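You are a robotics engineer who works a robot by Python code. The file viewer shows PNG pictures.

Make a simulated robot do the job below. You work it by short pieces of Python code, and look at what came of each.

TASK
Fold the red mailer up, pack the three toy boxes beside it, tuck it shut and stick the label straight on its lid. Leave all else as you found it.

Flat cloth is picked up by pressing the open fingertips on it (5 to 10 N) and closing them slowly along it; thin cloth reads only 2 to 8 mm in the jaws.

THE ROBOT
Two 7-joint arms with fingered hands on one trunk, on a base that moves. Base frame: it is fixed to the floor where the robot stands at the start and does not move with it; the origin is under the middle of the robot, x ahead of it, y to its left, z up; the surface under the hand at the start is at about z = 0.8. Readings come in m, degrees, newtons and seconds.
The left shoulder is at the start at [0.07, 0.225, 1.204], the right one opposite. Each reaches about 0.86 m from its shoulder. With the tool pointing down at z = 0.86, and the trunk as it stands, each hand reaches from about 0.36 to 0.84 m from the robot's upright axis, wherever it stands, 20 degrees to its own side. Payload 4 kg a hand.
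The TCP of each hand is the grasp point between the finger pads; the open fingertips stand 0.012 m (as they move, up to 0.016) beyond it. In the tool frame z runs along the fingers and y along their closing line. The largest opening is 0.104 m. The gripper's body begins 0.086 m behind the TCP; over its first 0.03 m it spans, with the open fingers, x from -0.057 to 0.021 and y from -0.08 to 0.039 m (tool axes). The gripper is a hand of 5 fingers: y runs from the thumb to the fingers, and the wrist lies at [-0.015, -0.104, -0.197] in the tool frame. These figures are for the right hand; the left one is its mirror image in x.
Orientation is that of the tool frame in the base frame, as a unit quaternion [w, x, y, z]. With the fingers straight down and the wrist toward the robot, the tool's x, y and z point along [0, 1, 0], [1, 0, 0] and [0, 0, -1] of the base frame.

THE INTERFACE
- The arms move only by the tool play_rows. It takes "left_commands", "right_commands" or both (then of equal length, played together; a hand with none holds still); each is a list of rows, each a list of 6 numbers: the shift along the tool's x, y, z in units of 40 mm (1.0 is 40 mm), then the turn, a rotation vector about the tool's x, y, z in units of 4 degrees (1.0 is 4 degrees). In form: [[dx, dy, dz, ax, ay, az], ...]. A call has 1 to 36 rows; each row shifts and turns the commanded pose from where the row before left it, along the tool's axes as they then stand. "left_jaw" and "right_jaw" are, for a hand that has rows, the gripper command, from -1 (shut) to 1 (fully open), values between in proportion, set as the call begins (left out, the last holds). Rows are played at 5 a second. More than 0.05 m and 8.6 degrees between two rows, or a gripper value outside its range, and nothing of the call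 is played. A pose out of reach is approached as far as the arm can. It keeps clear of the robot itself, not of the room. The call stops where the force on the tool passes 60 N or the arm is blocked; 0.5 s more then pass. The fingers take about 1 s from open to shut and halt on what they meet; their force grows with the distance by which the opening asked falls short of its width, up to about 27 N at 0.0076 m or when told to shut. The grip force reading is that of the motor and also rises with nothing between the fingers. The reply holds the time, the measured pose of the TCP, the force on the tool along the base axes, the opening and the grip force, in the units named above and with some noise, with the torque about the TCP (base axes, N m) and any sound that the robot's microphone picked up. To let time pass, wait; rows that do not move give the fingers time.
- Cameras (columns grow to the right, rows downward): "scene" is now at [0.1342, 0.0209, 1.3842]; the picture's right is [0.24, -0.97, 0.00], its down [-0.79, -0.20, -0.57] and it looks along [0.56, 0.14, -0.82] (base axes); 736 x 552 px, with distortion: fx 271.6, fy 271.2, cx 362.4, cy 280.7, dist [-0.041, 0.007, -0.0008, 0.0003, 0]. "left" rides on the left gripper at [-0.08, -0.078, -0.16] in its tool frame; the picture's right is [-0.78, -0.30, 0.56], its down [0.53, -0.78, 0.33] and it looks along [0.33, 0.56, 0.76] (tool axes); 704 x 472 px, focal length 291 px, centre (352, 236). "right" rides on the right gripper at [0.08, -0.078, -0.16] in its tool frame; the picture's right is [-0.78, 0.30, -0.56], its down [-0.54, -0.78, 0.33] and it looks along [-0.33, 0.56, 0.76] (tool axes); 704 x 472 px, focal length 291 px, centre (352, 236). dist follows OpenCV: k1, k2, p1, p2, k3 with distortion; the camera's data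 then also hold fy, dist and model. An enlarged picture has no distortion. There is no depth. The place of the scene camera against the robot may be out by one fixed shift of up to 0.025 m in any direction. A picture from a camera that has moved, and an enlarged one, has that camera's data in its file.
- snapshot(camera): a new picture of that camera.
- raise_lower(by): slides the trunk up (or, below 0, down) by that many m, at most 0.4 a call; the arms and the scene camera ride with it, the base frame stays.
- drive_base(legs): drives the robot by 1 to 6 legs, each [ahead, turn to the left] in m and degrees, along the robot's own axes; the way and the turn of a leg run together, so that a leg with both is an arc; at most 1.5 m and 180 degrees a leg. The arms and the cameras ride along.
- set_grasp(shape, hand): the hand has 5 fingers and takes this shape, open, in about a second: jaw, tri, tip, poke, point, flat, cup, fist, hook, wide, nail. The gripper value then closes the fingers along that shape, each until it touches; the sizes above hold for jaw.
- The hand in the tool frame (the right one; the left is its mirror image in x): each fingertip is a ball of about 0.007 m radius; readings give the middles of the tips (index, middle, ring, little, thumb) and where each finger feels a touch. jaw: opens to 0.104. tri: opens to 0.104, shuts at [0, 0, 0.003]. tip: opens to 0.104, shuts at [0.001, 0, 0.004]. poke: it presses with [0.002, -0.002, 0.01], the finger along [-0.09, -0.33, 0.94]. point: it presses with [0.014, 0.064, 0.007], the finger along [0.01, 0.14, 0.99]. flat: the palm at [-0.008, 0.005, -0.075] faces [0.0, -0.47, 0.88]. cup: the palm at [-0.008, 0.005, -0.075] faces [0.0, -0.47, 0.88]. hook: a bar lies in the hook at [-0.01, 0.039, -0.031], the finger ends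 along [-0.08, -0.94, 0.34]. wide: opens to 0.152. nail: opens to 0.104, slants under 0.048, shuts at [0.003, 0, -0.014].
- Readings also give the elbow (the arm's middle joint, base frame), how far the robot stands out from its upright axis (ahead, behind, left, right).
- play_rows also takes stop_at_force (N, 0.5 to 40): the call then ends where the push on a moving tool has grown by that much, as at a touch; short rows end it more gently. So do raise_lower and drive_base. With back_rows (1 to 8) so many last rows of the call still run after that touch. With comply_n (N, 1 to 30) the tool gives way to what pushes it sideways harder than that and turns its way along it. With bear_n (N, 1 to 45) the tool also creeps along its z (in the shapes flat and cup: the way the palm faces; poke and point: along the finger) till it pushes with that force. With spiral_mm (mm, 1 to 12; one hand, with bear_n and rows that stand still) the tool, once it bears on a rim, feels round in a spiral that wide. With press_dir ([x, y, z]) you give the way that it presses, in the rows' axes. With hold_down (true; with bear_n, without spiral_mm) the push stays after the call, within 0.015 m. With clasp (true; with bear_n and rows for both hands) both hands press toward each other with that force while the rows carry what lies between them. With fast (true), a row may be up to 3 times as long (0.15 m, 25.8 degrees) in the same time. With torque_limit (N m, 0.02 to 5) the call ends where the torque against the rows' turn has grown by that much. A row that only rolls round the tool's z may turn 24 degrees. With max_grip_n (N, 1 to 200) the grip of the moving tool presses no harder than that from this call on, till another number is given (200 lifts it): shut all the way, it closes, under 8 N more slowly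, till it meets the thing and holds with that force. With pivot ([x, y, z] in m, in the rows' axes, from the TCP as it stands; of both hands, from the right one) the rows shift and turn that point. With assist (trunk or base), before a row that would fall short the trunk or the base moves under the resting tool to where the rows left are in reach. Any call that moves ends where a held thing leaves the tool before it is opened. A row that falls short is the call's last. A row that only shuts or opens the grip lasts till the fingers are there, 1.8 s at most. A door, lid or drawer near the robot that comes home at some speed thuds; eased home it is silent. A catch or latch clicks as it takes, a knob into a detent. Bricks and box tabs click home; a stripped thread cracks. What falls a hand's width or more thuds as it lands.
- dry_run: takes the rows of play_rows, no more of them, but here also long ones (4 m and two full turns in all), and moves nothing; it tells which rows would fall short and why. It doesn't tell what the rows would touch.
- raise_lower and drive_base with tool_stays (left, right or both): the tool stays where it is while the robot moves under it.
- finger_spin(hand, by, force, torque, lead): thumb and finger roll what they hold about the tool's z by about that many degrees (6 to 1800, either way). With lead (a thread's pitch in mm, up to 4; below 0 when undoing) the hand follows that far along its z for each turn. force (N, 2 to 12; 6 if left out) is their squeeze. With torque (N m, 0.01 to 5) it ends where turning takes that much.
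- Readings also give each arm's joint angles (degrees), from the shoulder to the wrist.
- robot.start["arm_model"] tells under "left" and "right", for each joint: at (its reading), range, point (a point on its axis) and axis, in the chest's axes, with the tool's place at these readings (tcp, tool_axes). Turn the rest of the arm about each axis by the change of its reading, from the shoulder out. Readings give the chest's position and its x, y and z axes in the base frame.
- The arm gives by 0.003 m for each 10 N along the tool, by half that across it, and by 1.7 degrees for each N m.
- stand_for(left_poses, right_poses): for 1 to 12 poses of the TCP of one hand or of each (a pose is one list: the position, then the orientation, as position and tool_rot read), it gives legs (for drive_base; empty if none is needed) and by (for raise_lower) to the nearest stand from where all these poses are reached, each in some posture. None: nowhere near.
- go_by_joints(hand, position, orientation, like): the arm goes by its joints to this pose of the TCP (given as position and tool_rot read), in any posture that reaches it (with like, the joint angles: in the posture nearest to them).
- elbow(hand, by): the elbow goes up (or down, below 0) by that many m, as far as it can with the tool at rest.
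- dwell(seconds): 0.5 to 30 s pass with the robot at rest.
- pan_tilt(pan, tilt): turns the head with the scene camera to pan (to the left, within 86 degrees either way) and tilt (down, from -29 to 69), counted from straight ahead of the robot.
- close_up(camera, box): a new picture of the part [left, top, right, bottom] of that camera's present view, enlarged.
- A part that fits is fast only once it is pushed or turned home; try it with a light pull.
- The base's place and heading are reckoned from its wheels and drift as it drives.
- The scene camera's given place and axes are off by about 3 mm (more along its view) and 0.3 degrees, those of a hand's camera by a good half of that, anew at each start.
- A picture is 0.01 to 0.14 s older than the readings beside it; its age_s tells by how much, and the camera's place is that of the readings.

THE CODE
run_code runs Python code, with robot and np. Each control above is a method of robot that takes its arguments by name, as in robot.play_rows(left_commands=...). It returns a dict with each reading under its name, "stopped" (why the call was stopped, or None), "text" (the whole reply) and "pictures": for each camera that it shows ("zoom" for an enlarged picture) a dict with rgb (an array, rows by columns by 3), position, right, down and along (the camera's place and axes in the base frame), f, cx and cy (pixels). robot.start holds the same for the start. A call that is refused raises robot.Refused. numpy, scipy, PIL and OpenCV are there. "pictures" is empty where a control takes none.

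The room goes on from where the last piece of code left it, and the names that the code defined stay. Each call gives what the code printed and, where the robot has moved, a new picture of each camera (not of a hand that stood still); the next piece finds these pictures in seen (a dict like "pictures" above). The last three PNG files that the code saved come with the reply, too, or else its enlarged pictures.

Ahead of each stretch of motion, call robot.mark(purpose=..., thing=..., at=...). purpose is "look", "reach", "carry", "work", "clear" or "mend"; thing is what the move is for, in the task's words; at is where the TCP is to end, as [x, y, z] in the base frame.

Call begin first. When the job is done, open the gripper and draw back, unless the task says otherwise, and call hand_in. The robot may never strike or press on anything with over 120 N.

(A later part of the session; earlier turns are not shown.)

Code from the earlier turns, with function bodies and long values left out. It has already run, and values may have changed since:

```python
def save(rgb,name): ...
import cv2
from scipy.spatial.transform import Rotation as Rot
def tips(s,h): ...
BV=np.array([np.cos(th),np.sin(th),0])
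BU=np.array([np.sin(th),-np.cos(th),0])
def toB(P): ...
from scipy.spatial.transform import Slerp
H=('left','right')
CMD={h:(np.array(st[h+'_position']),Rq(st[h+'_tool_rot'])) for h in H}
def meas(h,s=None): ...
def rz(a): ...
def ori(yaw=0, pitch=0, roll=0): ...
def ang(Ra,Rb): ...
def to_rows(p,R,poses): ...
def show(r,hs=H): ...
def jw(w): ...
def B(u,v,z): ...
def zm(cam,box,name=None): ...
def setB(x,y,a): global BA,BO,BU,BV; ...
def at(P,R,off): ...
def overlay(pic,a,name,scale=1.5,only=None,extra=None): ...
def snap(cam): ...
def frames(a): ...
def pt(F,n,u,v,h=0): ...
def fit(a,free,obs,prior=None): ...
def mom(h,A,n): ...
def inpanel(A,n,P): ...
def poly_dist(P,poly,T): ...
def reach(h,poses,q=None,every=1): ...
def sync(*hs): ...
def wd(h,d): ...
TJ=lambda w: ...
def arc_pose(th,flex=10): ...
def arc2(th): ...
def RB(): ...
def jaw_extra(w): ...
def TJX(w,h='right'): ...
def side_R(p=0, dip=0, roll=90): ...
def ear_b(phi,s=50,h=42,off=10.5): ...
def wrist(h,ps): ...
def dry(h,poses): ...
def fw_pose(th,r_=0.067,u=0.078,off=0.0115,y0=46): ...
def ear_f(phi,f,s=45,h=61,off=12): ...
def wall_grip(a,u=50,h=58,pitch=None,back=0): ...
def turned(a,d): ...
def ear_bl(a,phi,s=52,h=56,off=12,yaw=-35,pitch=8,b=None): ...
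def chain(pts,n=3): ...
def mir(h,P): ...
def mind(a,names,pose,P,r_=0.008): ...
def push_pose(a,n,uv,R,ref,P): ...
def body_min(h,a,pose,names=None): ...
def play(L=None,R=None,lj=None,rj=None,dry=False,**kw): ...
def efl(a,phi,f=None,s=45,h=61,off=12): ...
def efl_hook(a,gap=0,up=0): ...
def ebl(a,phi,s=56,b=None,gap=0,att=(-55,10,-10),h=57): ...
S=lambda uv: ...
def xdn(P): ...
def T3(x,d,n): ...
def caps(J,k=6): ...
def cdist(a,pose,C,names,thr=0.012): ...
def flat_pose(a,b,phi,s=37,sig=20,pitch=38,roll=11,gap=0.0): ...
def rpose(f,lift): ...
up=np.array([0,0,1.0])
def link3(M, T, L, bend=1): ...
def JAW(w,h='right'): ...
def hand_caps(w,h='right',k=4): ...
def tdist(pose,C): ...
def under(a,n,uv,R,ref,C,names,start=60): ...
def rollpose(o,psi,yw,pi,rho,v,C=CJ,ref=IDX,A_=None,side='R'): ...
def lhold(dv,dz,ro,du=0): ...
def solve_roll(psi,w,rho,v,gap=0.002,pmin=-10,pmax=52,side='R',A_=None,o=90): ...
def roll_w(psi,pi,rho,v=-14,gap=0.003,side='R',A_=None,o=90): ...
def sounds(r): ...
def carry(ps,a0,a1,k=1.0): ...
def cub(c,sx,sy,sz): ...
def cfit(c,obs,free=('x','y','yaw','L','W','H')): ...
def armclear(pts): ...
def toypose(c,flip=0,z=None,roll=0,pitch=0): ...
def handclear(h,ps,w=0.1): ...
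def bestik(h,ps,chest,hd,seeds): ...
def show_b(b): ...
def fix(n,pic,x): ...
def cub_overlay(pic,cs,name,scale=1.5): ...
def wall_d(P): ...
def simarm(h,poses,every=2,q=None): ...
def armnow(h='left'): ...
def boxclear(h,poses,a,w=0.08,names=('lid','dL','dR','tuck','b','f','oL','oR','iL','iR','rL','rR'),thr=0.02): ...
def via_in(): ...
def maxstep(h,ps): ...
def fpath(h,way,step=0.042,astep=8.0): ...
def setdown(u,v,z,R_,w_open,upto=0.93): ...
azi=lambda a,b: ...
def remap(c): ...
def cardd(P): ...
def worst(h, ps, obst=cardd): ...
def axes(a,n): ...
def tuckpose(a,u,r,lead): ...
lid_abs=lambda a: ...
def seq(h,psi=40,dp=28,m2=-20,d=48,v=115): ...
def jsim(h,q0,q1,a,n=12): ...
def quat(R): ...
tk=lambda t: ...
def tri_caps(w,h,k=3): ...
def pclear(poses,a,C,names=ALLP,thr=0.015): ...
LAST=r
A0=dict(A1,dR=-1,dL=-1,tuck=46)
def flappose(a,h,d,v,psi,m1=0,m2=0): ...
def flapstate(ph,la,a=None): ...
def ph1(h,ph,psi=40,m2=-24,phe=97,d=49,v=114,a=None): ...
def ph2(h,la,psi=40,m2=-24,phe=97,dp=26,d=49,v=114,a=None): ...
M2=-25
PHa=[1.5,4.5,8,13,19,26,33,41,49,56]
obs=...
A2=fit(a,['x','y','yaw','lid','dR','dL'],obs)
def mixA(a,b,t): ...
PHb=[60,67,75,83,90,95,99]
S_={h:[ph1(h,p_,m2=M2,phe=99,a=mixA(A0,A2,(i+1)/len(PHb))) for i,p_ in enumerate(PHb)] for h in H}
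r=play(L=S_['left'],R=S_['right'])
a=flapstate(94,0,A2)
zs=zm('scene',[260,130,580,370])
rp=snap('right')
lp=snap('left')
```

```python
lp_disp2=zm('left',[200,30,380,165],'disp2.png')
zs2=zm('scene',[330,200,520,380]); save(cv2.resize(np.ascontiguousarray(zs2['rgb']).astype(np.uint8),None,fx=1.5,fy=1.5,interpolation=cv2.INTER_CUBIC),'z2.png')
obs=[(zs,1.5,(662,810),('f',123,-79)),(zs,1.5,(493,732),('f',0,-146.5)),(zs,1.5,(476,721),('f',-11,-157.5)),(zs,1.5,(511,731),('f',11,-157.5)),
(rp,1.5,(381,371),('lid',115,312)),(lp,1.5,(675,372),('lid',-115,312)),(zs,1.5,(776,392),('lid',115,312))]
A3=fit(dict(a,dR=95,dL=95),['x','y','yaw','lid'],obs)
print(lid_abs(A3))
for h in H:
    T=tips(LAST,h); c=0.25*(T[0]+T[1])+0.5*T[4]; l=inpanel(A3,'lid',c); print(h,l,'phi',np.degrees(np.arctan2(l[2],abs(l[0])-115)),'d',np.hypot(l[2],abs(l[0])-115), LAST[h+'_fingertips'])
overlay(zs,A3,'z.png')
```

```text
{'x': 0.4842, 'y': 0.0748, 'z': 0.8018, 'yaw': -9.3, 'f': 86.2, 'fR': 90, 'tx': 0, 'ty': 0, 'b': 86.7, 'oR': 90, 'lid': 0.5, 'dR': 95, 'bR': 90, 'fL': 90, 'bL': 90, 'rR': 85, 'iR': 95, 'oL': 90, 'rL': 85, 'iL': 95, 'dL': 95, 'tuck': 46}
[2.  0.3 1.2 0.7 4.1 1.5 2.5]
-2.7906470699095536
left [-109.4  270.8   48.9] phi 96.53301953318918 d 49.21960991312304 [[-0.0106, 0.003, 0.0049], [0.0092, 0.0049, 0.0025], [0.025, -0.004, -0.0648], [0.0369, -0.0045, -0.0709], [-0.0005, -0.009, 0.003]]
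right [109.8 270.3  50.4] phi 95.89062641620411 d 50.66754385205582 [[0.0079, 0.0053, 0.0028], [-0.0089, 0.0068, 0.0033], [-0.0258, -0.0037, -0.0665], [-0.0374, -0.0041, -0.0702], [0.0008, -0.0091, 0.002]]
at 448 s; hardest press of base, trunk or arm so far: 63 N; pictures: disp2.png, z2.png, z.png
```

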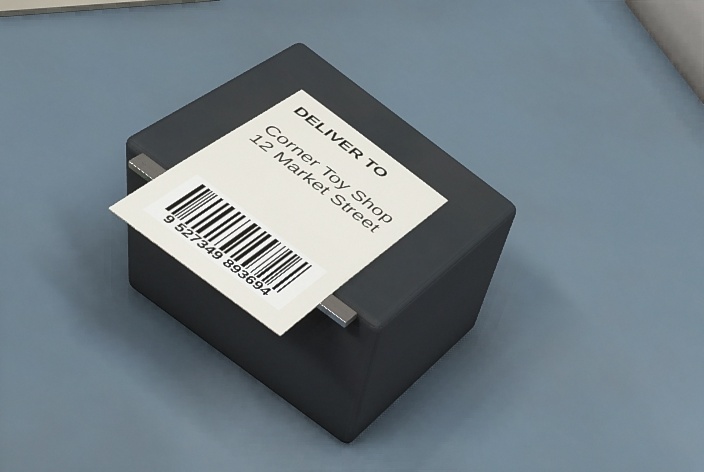

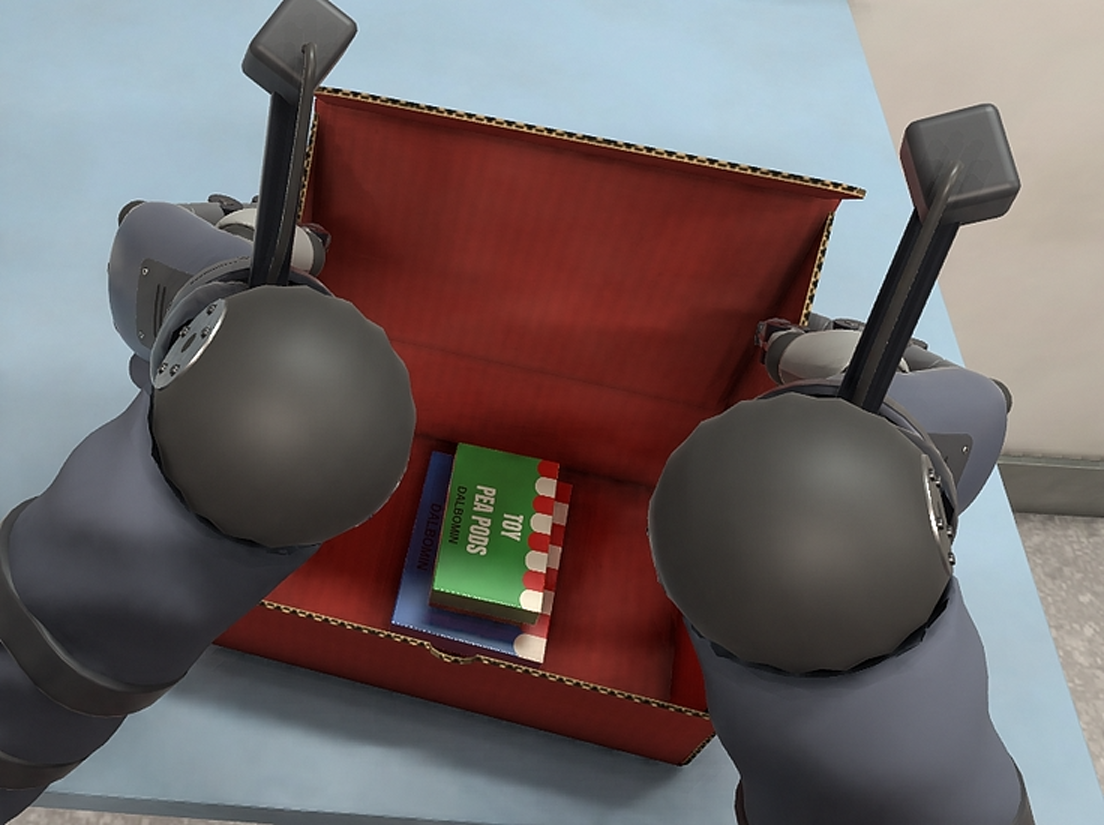

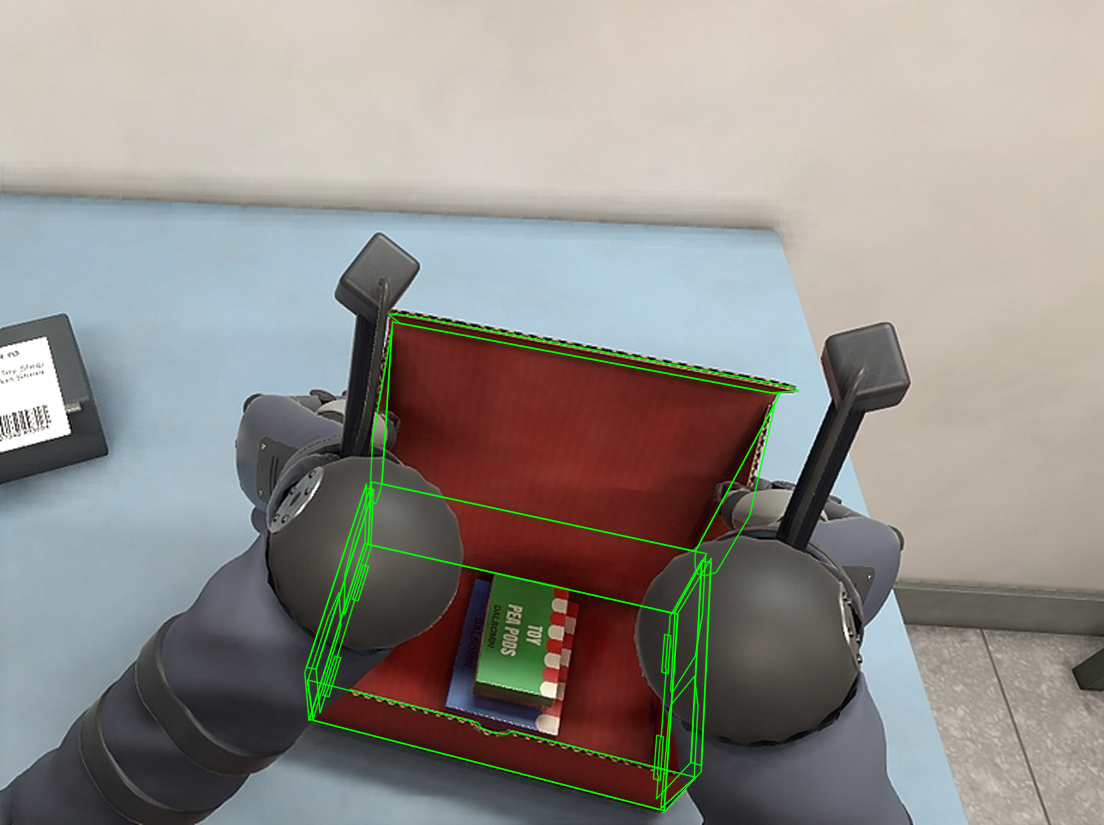

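```python
A3['tuck']=46; setB(A3['x'],A3['y'],A3['yaw'])
def ph3(h,la):
    ph=np.interp(la,[-3,10,30,48],[99,97.5,96.5,95]); m2=np.interp(la,[-3,10],[-25,-21.5]); psi=40+max(0,la-20)*26/28
    p_,R_=flappose(flapstate(ph,la,A3),h,49.5,113.5,psi,0,m2)
    return (p_-up*np.interp(la,[-3,4,30,48],[0,0.0015,0.0015,0.001]),R_)
for h in H: print(ph3(h,-2.8)[0]-CMD[h][0],ang(ph3(h,-2.8)[1],CMD[h][1]))
LA=[0,4,9,15,21,26]; LB=[30,35,40,44,47,48.5]
S_={h:[ph3(h,l_) for l_ in LA+LB] for h in H}
print([maxstep(h,S_[h]) for h in H])
r=robot.dry_run(left_commands=to_rows(*CMD['left'],S_['left']),right_commands=to_rows(*CMD['right'],S_['right'])); print(r['text'].split('\n')[0])
assert r['text'].startswith('every')
robot.mark(purpose='work',thing='swing the lid of the red mailer down with its dust flaps inside',at=[float(x) for x in S_['right'][-1][0]])
r=play(L=S_['left'][:6],R=S_['right'][:6],lj=-1,rj=-1,max_grip_n=15)
for h in H: print(r[h+'_wrist_torque'])
a=flapstate(95,25,A3); zs=zm('scene',[330,200,520,380]); rp=snap('right'); lp=snap('left')
overlay(zs,a,'z.png',only=['tuck','lid','dR','dL','f']); overlay(rp,a,'r.png',only=['tuck','lid','dR','dL','f','b']); overlay(lp,a,'l.png',only=['tuck','lid','dR','dL','f','b'])
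```

```text
[-0.0013 -0.0011  0.0018] 2.837121542393434
[ 0.0002 -0.0013  0.0018] 2.8321771897461745
[(np.float64(0.013247439938812323), np.float64(5.982188607177784)), (np.float64(0.013247439938812448), np.float64(5.9821886071777834))]
every row is in reach
t 449.5 stopped: None
  left [0.4871 0.1888 0.9631] err [-1.8  3.2  3. ] 0.7 F [0.4, 4.5, 4.3] w 0.0002 g 14.9
  right [ 0.4517 -0.035   0.9624] err [-1.7 -3.3  2.3] 0.7 F [-2.1, -2.4, 2.7] w 0.0001 g 15.1
  | left_touch: [[-0.003, 0.0, 0.0054], [0.006, 0.0012, 0.0067], -, -, [0.0006, -0.0065, -0.0013]]
  | right_touch: [[0.0084, -0.0004, 0.0056], [-0.0098, 0.002, 0.0077], -, -, [-0.0002, -0.0053, -0.0032]]
[0.03, -0.11, 0.17]
[-0.21, -0.12, -0.17]
at 450 s; hardest press of base, trunk or arm so far: 63 N; pictures: scene, right, left, z.png, r.png, l.png
```

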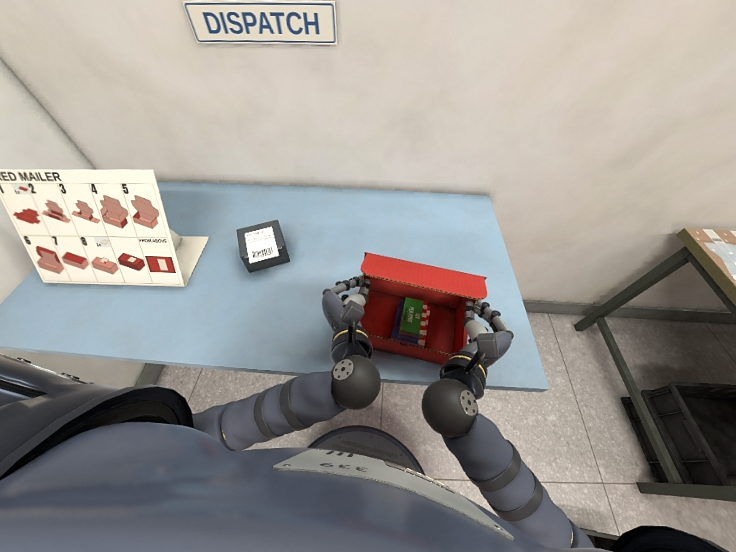

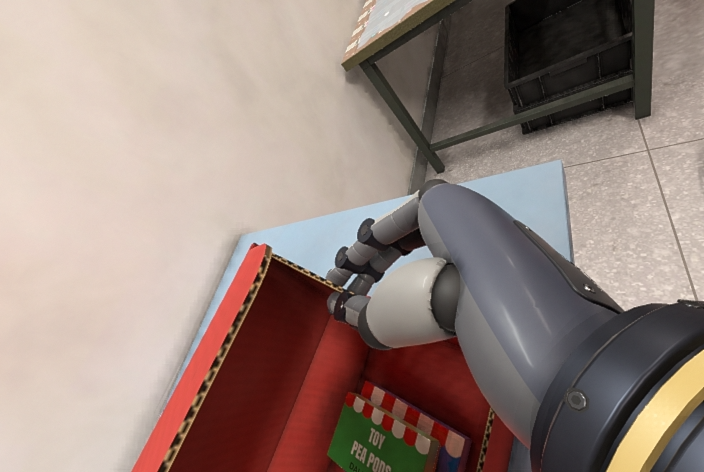

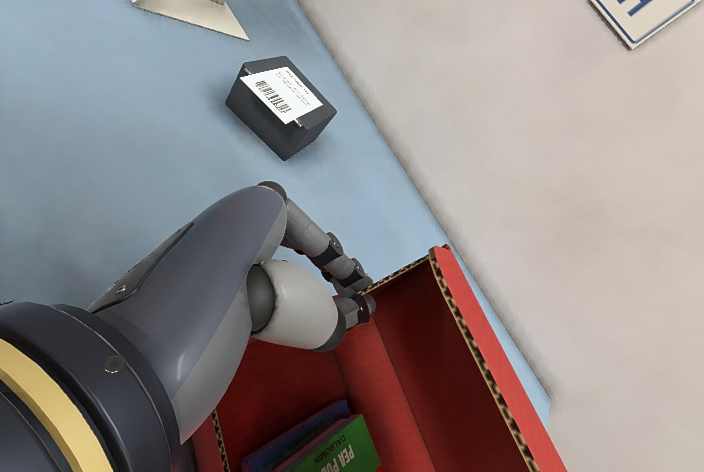

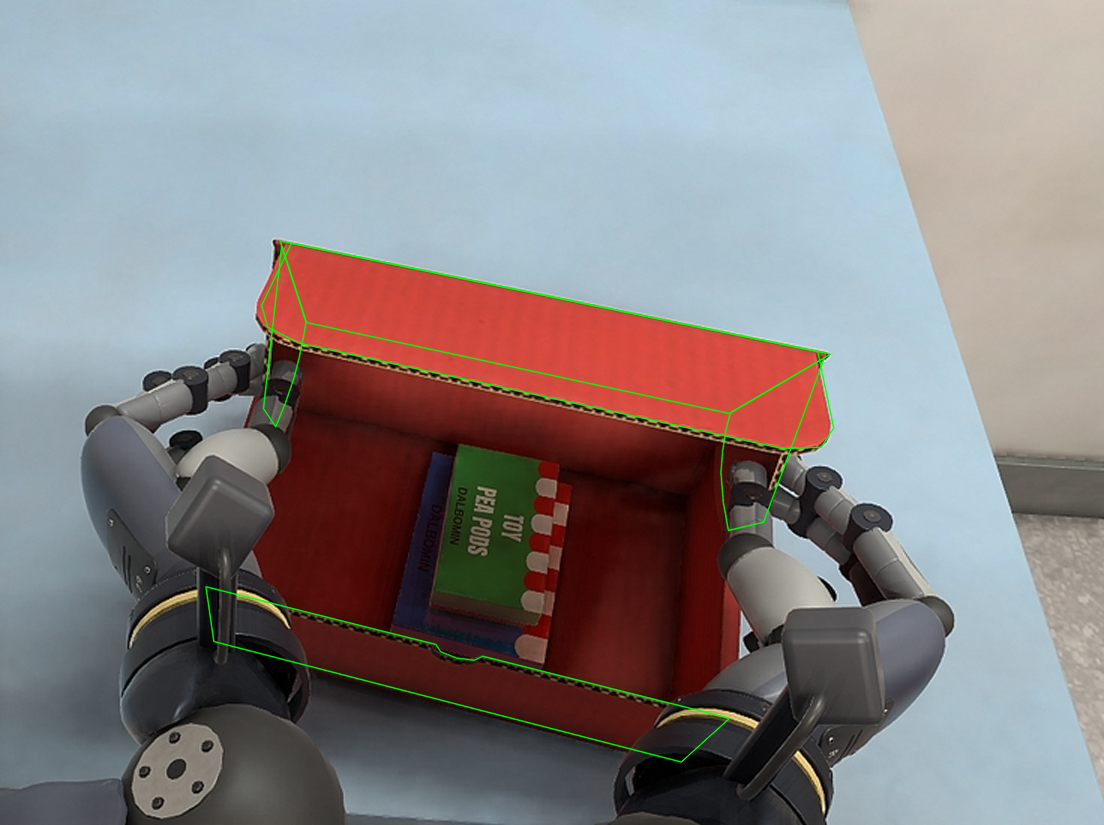

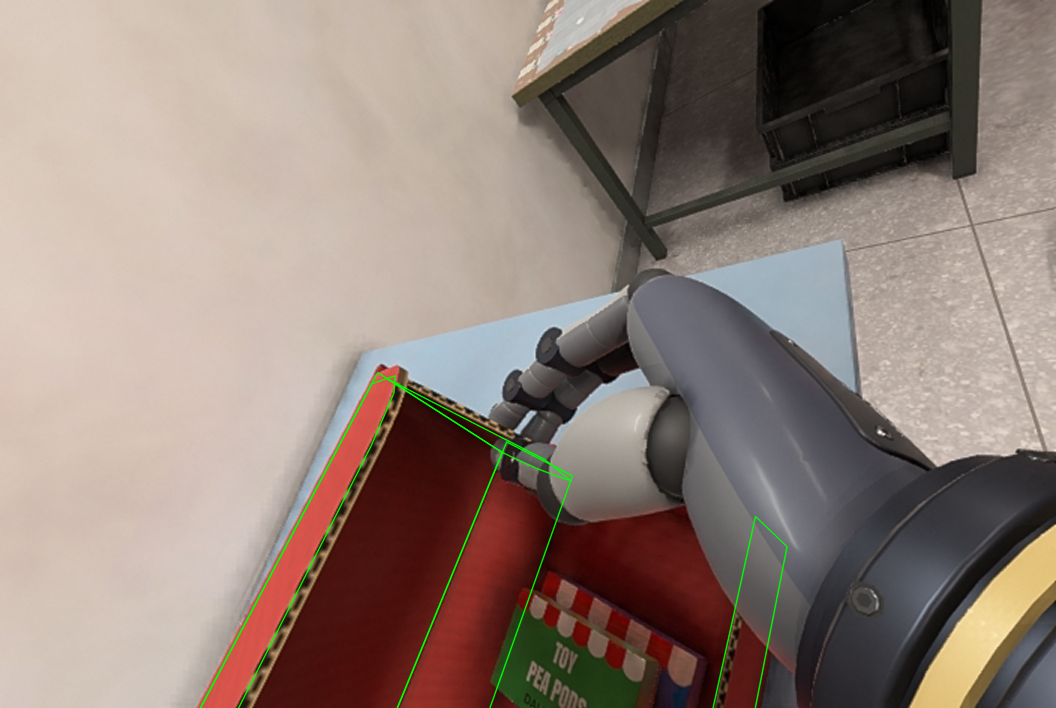

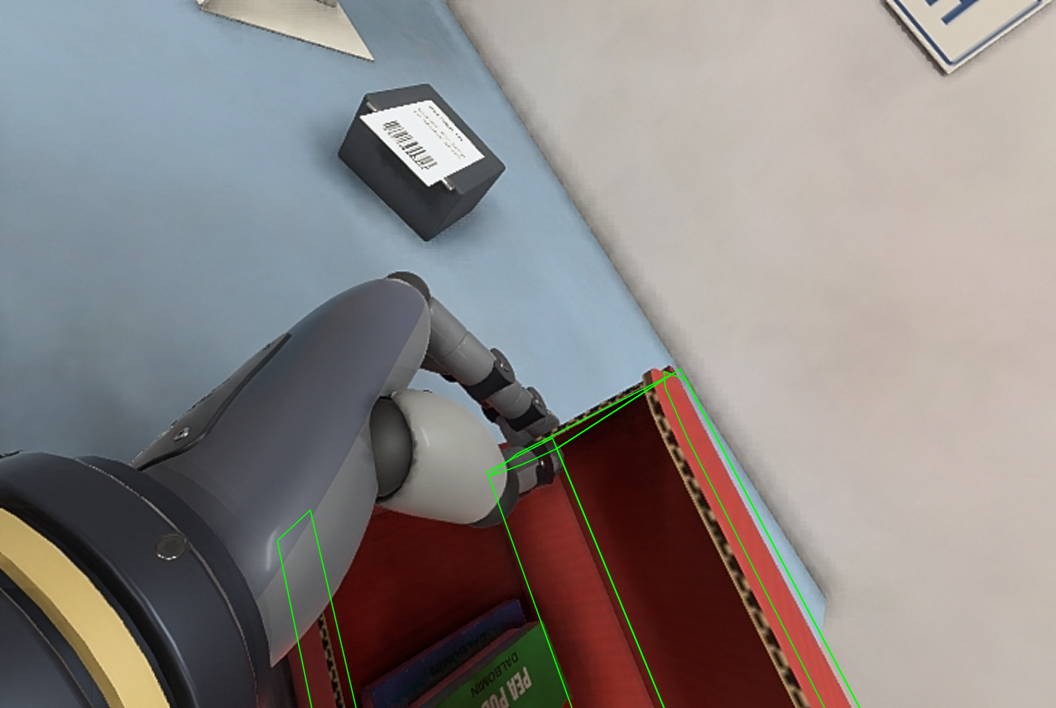

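```python
lp_disp3=zm('left',[200,30,380,165],'disp3.png')
r=play(L=S_['left'][6:],R=S_['right'][6:])
for h in H: print(r[h+'_wrist_torque'])
a=flapstate(94,47,A3); zs=zm('scene',[330,220,520,400]); rp=snap('right'); lp=snap('left')
overlay(zs,a,'z.png',only=['tuck','lid','dR','dL','f']); overlay(rp,a,'r.png',only=['tuck','lid','dR','dL','f','b']); overlay(lp,a,'l.png',only=['tuck','lid','dR','dL','f','b'])
```

```text
t 451.0 stopped: None
  left [0.4647 0.1929 0.9202] err [-1.   1.9  1.9] 0.8 F [0.1, 4.3, 4.3] w 0.0002 g 14.8
  right [ 0.4284 -0.0306  0.9198] err [-1.3 -1.2  1.5] 0.7 F [-1.3, -4.3, 0.8] w 0.0 g 15.1
  | left_touch: [[-0.0082, 0.0001, 0.0058], [0.0083, 0.0, 0.0058], -, -, [0.0015, -0.0058, -0.0004]]
  | right_touch: [[0.0096, 0.0006, 0.0051], [-0.0034, 0.0032, 0.0102], -, -, [0.0, -0.0052, -0.0028]]
[-0.04, -0.15, 0.16]
[-0.1, -0.09, -0.25]
at 451 s; hardest press of base, trunk or arm so far: 63 N; pictures: scene, right, left, z.png, r.png, l.png
```

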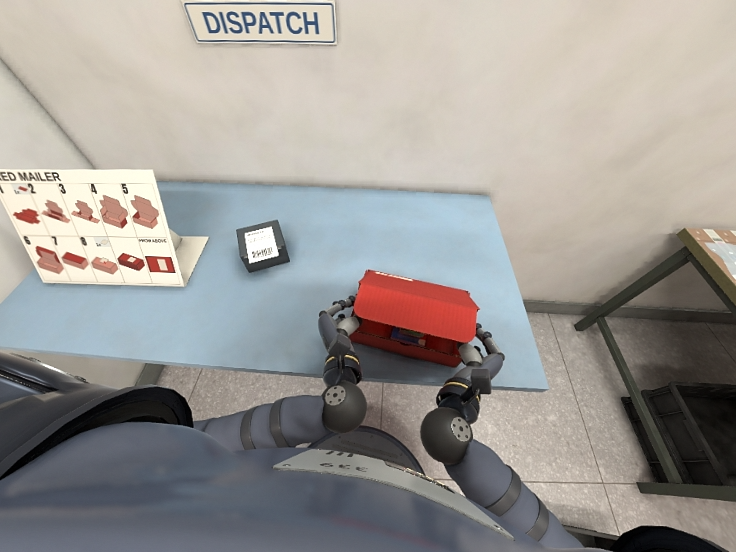

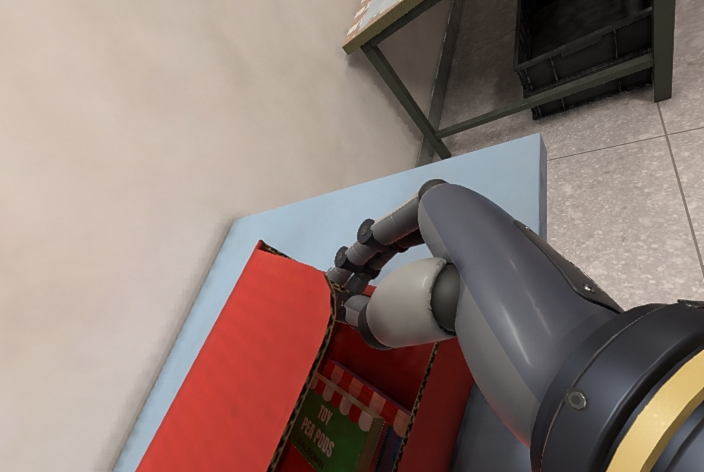

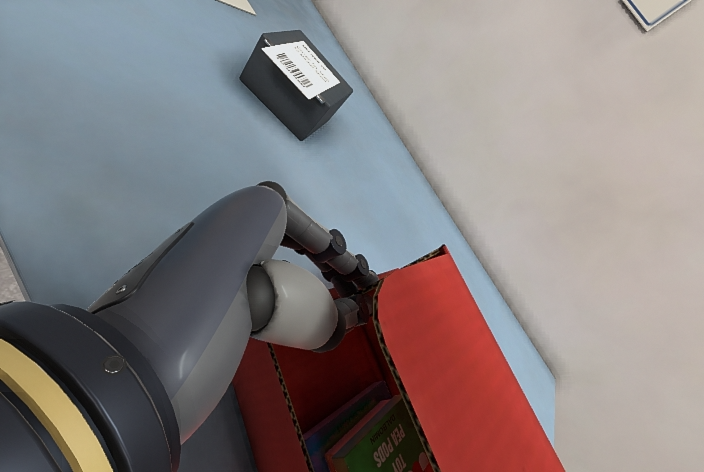

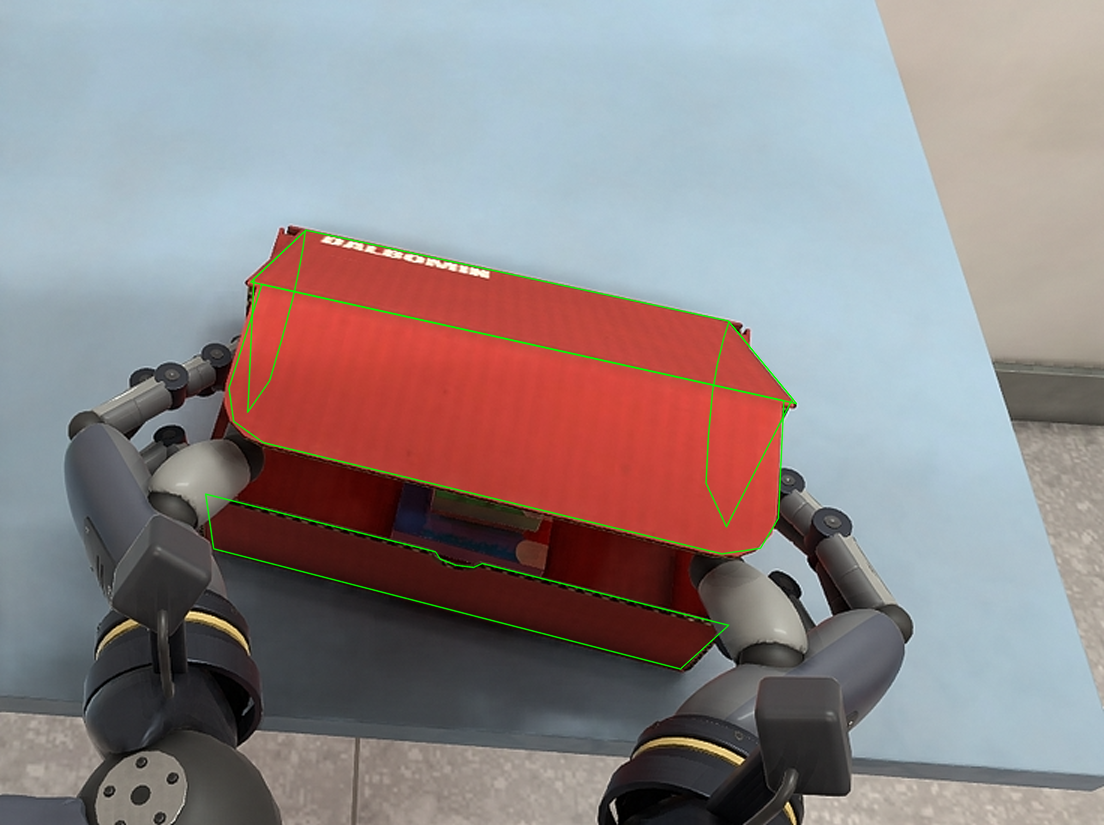

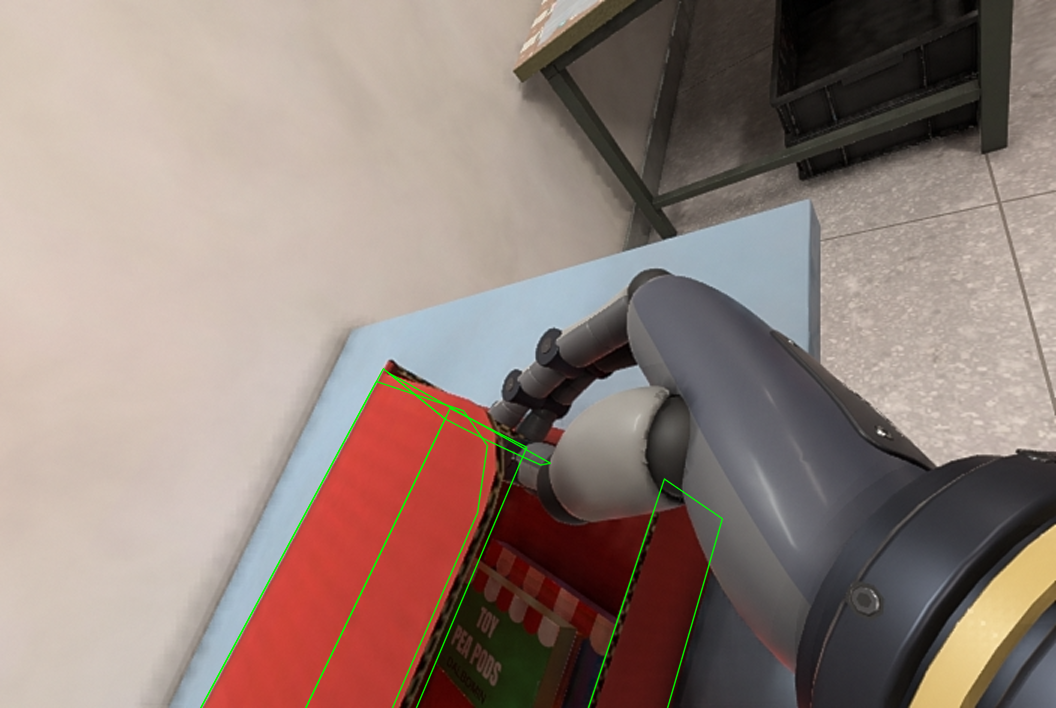

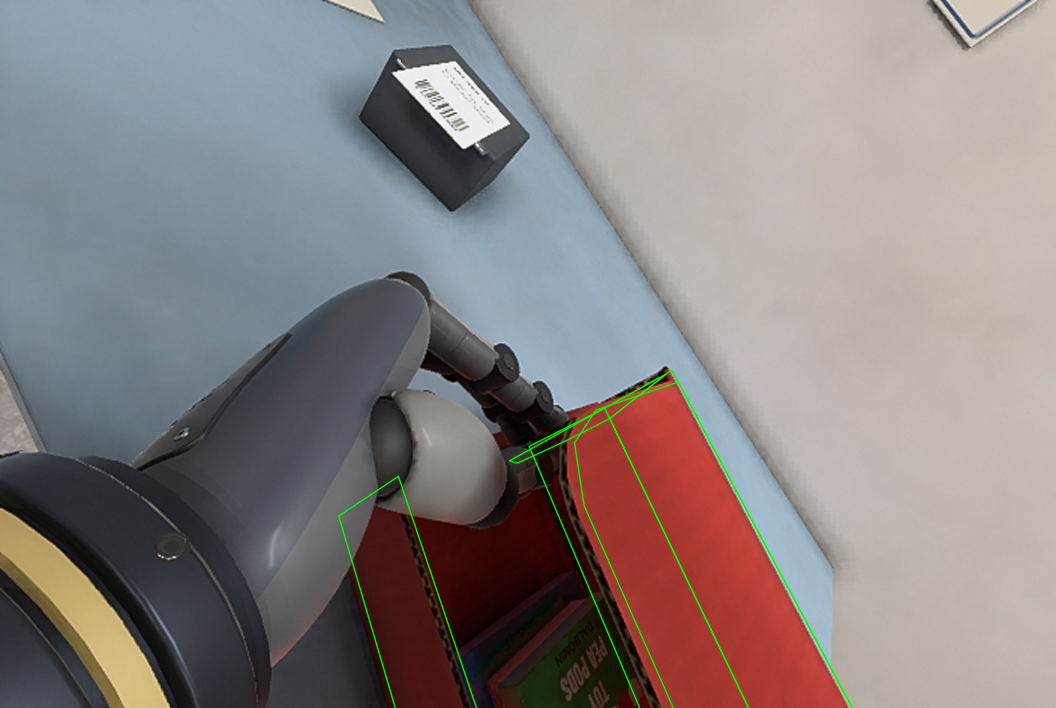

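```python
obs=[(zs,1.5,(682,670),('f',123,-79)),(zs,1.5,(437,551),('f',-11,-157.5)),(zs,1.5,(482,563),('f',11,-157.5)),(zs,1.5,(246,283),('lid',-115,312)),(zs,1.5,(796,405),('lid',115,312)),
(rp,1.5,(391,362),('lid',115,312)),(lp,1.5,(667,368),('lid',-115,312)),(zs,1.5,(758,549),('tuck',104,378)),(zs,1.5,(230,422),('tuck',-104,378)),(zs,1.5,(301,230),('lid',-115,157.5)),(zs,1.5,(730,321),('lid',115,157.5))]
A4=fit(dict(a,dR=92,dL=92),['x','y','yaw','lid','tuck'],obs); print(lid_abs(A4)); setB(A4['x'],A4['y'],A4['yaw'])
def st(la,tk,a=None): a=a or A4; return dict(a,lid=la+90-a['b'],tuck=tk,dR=90,dL=90)
OFF=7.8
def two(a,lever,r,u=0):
    F=frames(a); return pt(F,'lid',u,157.5+lever,-OFF),pt(F,'tuck',u,312+r,-OFF)
def jawpose(Pf,Pt,Tf,Tt,pin='mid'):
    d=Pf-Pt; dt=Tf-Tt; pitch=np.degrees(np.arctan2(d[2],d@BV))+np.degrees(np.arctan2(dt[2],dt[1])); R=ori(BA,pitch)
    if pin=='thumb': return at(Pt,R,Tt),pitch
    if pin=='finger': return at(Pf,R,Tf),pitch
    return at((Pf+Pt)/2,R,(Tf+Tt)/2),pitch
def TT(sep): return np.array([0,sep/2,0.0035]),np.array([0,-sep/2,0.002])
for la,tk_ in((47,50),(49,68),(52,85),(56,101),(66,101)):
    Pf,Pt=two(st(la,tk_),95,51); sep=np.linalg.norm(Pf-Pt); ps,pi=jawpose(Pf,Pt,*TT(sep))
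    tip=toB(pt(frames(st(la,tk_)),'tuck',0,384))
    print(la,tk_,round(sep*1000,1),round(pi,1),np.round(toB(ps[0]),3),'tip',np.round(tip,4),pclear([ps],st(la,tk_),tri_caps(sep-0.017,'right'),thr=0.012))
print(np.round(toB(pt(frames(A4),'f',30,-157.5)),4))
```

```text
{'x': 0.484, 'y': 0.0749, 'z': 0.8018, 'yaw': -9.3, 'f': 86.2, 'fR': 90, 'tx': 0, 'ty': 0, 'b': 86.7, 'oR': 90, 'lid': 50.6, 'dR': 92, 'bR': 90, 'fL': 90, 'bL': 90, 'rR': 85, 'iR': 95, 'oL': 90, 'rL': 85, 'iL': 95, 'dL': 92, 'tuck': 44.8}
[1.7 1.5 0.4 2.5 0.9 6.2 1.7 1.4 1.6 2.8 1.5]
47.387379166585276
47 50 106.8 -19.1 [ 0.    -0.03   0.971] tip [-0.     -0.101   0.9768] {'idx/lid': (-2.3, 0), 'mid/lid': (-3.3, 0), 'thb/tuck': (-3.4, 0)}
49 68 100.4 -8.9 [ 0.    -0.032  0.96 ] tip [-0.     -0.0973  0.9489] {'idx/lid': (-2.6, 0), 'mid/lid': (-3.4, 0), 'ring/lid': (6.2, 0), 'ring/tuck': (7.1, 0), 'thb/tuck': (-3.5, 0)}
52 85 92.2 1.9 [-0.    -0.033  0.947] tip [-0.     -0.0874  0.9227] {'idx/lid': (-2.8, 0), 'mid/lid': (-3.5, 0), 'ring/lid': (0.6, 0), 'ring/tuck': (2.5, 0), 'lit/lid': (5.9, 0), 'lit/tuck': (6.8, 0), 'thb/tuck': (-3.6, 0)}
56 101 82.6 13.0 [-0.    -0.032  0.934] tip [-0.     -0.0728  0.9003] {'idx/lid': (-3.0, 0), 'mid/lid': (-3.6, 0), 'ring/lid': (-3.0, 0), 'ring/tuck': (0.9, 0), 'lit/lid': (0.6, 0), 'lit/tuck': (2.1, 0), 'thb/tuck': (-3.6, 0)}
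66 101 82.6 23.0 [-0.    -0.04   0.913] tip [-0.     -0.0739  0.8729] {'idx/lid': (-3.0, 0), 'mid/lid': (-3.6, 0), 'ring/lid': (-3.0, 0), 'ring/tuck': (0.9, 0), 'lit/lid': (0.6, 0), 'lit/tuck': (2.1, 0), 'thb/tuck': (-3.6, 0), 'thb/f': (11.5, 0)}
[ 0.03   -0.0842  0.8802]
at 451 s; hardest press of base, trunk or arm so far: 63 N; pictures: none, as the robot has not moved
```

```python
aS=st(47.4,45); aS['dR']=aS['dL']=91
Pf,Pt=two(st(47.4,50),95,51); G0,pi=jawpose(Pf,Pt,*TT(np.linalg.norm(Pf-Pt)))
hov=(G0[0]+up*0.045-0.004*BV,ori(BA,-14))
p0,R0=CMD['right']; sl=Slerp([0,1],Rot.from_matrix([R0,hov[1]])); print(ang(R0,hov[1]))
wayR=[(p0-0.025*BV+0.004*BU+0.004*up,R0),(p0-0.05*BV+0.022*BU+0.012*up,R0),(B(0.185,-0.07,0.975),sl(0.22).as_matrix()),(B(0.16,-0.045,1.04),sl(0.55).as_matrix()),(B(0.07,-0.036,1.04),sl(0.88).as_matrix()),hov]
pr=[CMD['right']]*1+fpath('right',wayR,0.032,7.6); print(len(pr))
print(pclear(pr[1:],aS,tri_caps(0.028,'right'),thr=0.02))
def handgap(pR,pL,CR,CL):
    A_=np.array([pR[0]+pR[1]@c for _,c,_ in CR]); B_=np.array([pL[0]+pL[1]@c for _,c,_ in CL]); ra=np.array([x for _,_,x in CR]); rb=np.array([x for _,_,x in CL])
    D=np.linalg.norm(A_[:,None]-B_[None],axis=2)-ra[:,None]-rb[None]; i,j=np.unravel_index(D.argmin(),D.shape); return round(float(D.min()),3),CR[i][0],CL[j][0]
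print(min(handgap(p_,CMD['left'],tri_caps(0.1,'right'),tri_caps(0.0,'left')) for p_ in pr+[G0]))
print(dry('right',pr+[G0])); print(LAST['right_joint angles'],LAST['left_joint angles'])
```

```text
110.9364614106705
20
{'idx/dR': (9.1, 0), 'mid/dR': (7.7, 0), 'mid/oR': (16.0, 0), 'mid/rR': (14.8, 0), 'mid/iR': (18.7, 0), 'ring/oR': (15.0, 0), 'ring/rR': (15.5, 0), 'ring/f': (16.8, 0), 'lit/f': (13.1, 0), 'lit/oR': (15.4, 0), 'lit/rR': (18.5, 0), 'thb/dR': (13.9, 0), 'idx/lid': (17.6, 18), 'idx/tuck': (17.9, 18), 'mid/lid': (16.6, 18), 'mid/tuck': (16.9, 18)}
(0.057, 'wrist', 'wrist')
right hand would fall short: row 6, 7, 8, 9, 10, 11, 12, 13, 14, 15, 16, 17, 18, 19, 20 (row 6: joint 4 at its end (1 is at the shoulder); short by 0.02 m and 6.0 degrees; another posture of the arm reaches the last pose; with assist the robot looks for a place from which the rows are in reach)
[-11.8, 24.8, -51.4, 127.5, -63.7, -81.0, 164.1] [-5.4, 22.1, -58.9, 124.3, -63.8, -84.9, 164.2]
at 451 s; hardest press of base, trunk or arm so far: 63 N; pictures: scene
```

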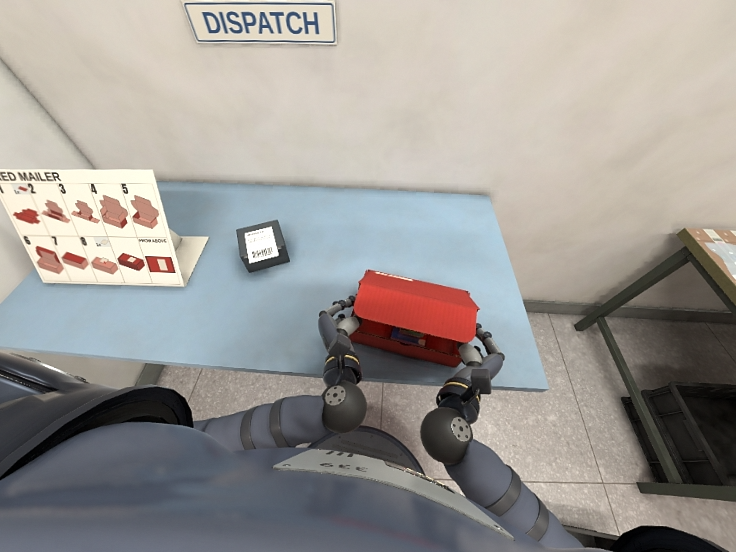

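```python
def shD(h,ps):
    hd=LAST['robot x, y, heading'][2]; S_=np.array(LAST['chest position'])+rz(hd)@np.array([0.068,0.225 if h=='left' else -0.225,0]); return round(float(np.linalg.norm(wrist(h,ps)-S_)),3)
wayR=[(p0-0.025*BV+0.004*BU+0.002*up,R0),(p0-0.046*BV+0.024*BU+0.006*up,rz(4)@R0),(B(0.182,-0.06,0.94),rz(14)@sl(0.06).as_matrix()),(B(0.195,0.0,0.985),rz(16)@sl(0.3).as_matrix()),(B(0.16,0.02,1.035),rz(10)@sl(0.6).as_matrix()),(B(0.07,-0.015,1.042),sl(0.9).as_matrix()),hov]
pr=[CMD['right']]*1+fpath('right',wayR,0.034,7.8); print(len(pr),[shD('right',p_) for p_ in pr])
print(pclear(pr[1:],aS,tri_caps(0.028,'right'),thr=0.015))
print(min(handgap(p_,CMD['left'],tri_caps(0.1,'right'),tri_caps(0.0,'left')) for p_ in pr+[G0]))
print(dry('right',pr+[G0]))
```

```text
20 [0.32, 0.313, 0.294, 0.272, 0.258, 0.249, 0.244, 0.245, 0.248, 0.249, 0.252, 0.257, 0.264, 0.272, 0.278, 0.289, 0.306, 0.321, 0.337, 0.346]
{'idx/dR': (9.3, 0), 'mid/dR': (7.8, 0), 'mid/rR': (14.0, 0), 'ring/oR': (14.5, 0), 'lit/f': (13.4, 0), 'thb/dR': (13.9, 0)}
(0.057, 'wrist', 'wrist')
every row is in reach
at 451 s; hardest press of base, trunk or arm so far: 63 N; pictures: scene
```

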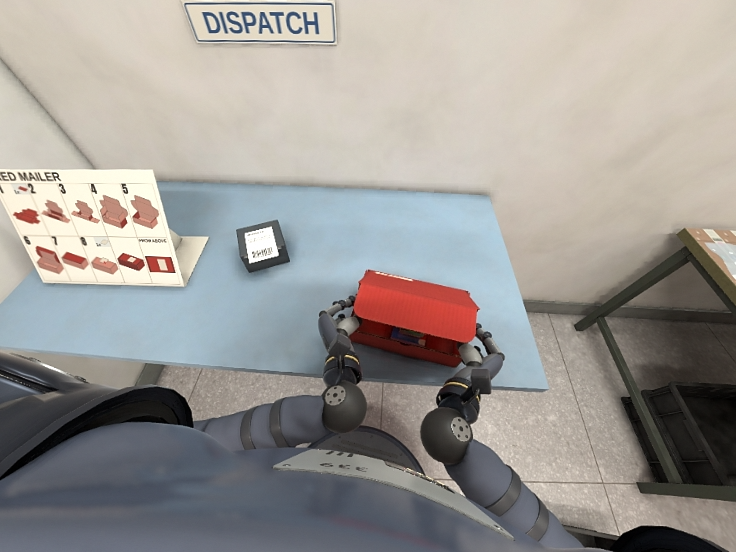

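```python
hov=(G0[0]+up*0.055-0.004*BV,ori(BA,-14)); wayR[-1]=hov
pr=[CMD['right']]*1+fpath('right',wayR,0.034,7.8)
pL0,RL0=CMD['left']; pl=[(pL0-BU*0.005*min(1,(i+1)/2),RL0) for i in range(len(pr))]
robot.mark(purpose='reach',thing='lid and tuck of the red mailer',at=[float(x) for x in G0[0]])
r=play(L=pl,R=pr,lj=-1,rj=jw(0.028),max_grip_n=7)
r=robot.set_grasp(shape='jaw',hand='right'); LAST=r; show(r); print(r['right_fingertips'],r['left_wrist_torque'])
zs=zm('scene',[330,220,520,400]); rp=snap('right'); lp=snap('left')
overlay(zs,aS,'z.png'); overlay(rp,aS,'r.png',only=['tuck','lid','dR','dL','f','b']); overlay(lp,aS,'l.png',only=['tuck','lid','dR','dL','f','b'])
```

```text
t 455.5 stopped: None
  left [0.466  0.195  0.9182] err [-0.6 -0.9 -0.1] 0.3 F [-0.3, 0.4, 1.9] w 0.0002 g 6.9
  right [0.449  0.0802 1.0257] err [-0.8 -0.3 -0. ] 0.2 F [0.6, 0.4, 0.5] w 0.028 g 0.0
  | left_touch: [[-0.0096, -0.0028, 0.0046], [0.0103, 0.0005, 0.0043], -, -, [0.0, -0.0052, 0.0028]]
t 456.4 stopped: None
  left [0.466  0.195  0.9184] err [-0.6 -0.9  0.1] 0.3 F [0.0, 0.0, 1.3] w 0.0002 g 6.7
  right [0.449  0.0798 1.0256] err [-0.8 -0.7 -0.1] 0.2 F [-0.1, -0.1, 0.7] w 0.0967 g 0.1
  | left_touch: [[-0.0087, -0.0018, 0.0048], [0.0099, 0.0007, 0.0054], -, -, [-0.0002, -0.0053, 0.0022]]
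[[0.0066, 0.0533, 0.0039], [-0.0103, 0.0581, 0.0041], [-0.028, 0.0523, 0.0023], [-0.0434, 0.0457, -0.0142], [-0.0004, -0.058, 0.003]] [0.01, -0.01, 0.03]
at 457 s; hardest press of base, trunk or arm so far: 63 N; pictures: scene, right, z.png, r.png, l.png
```

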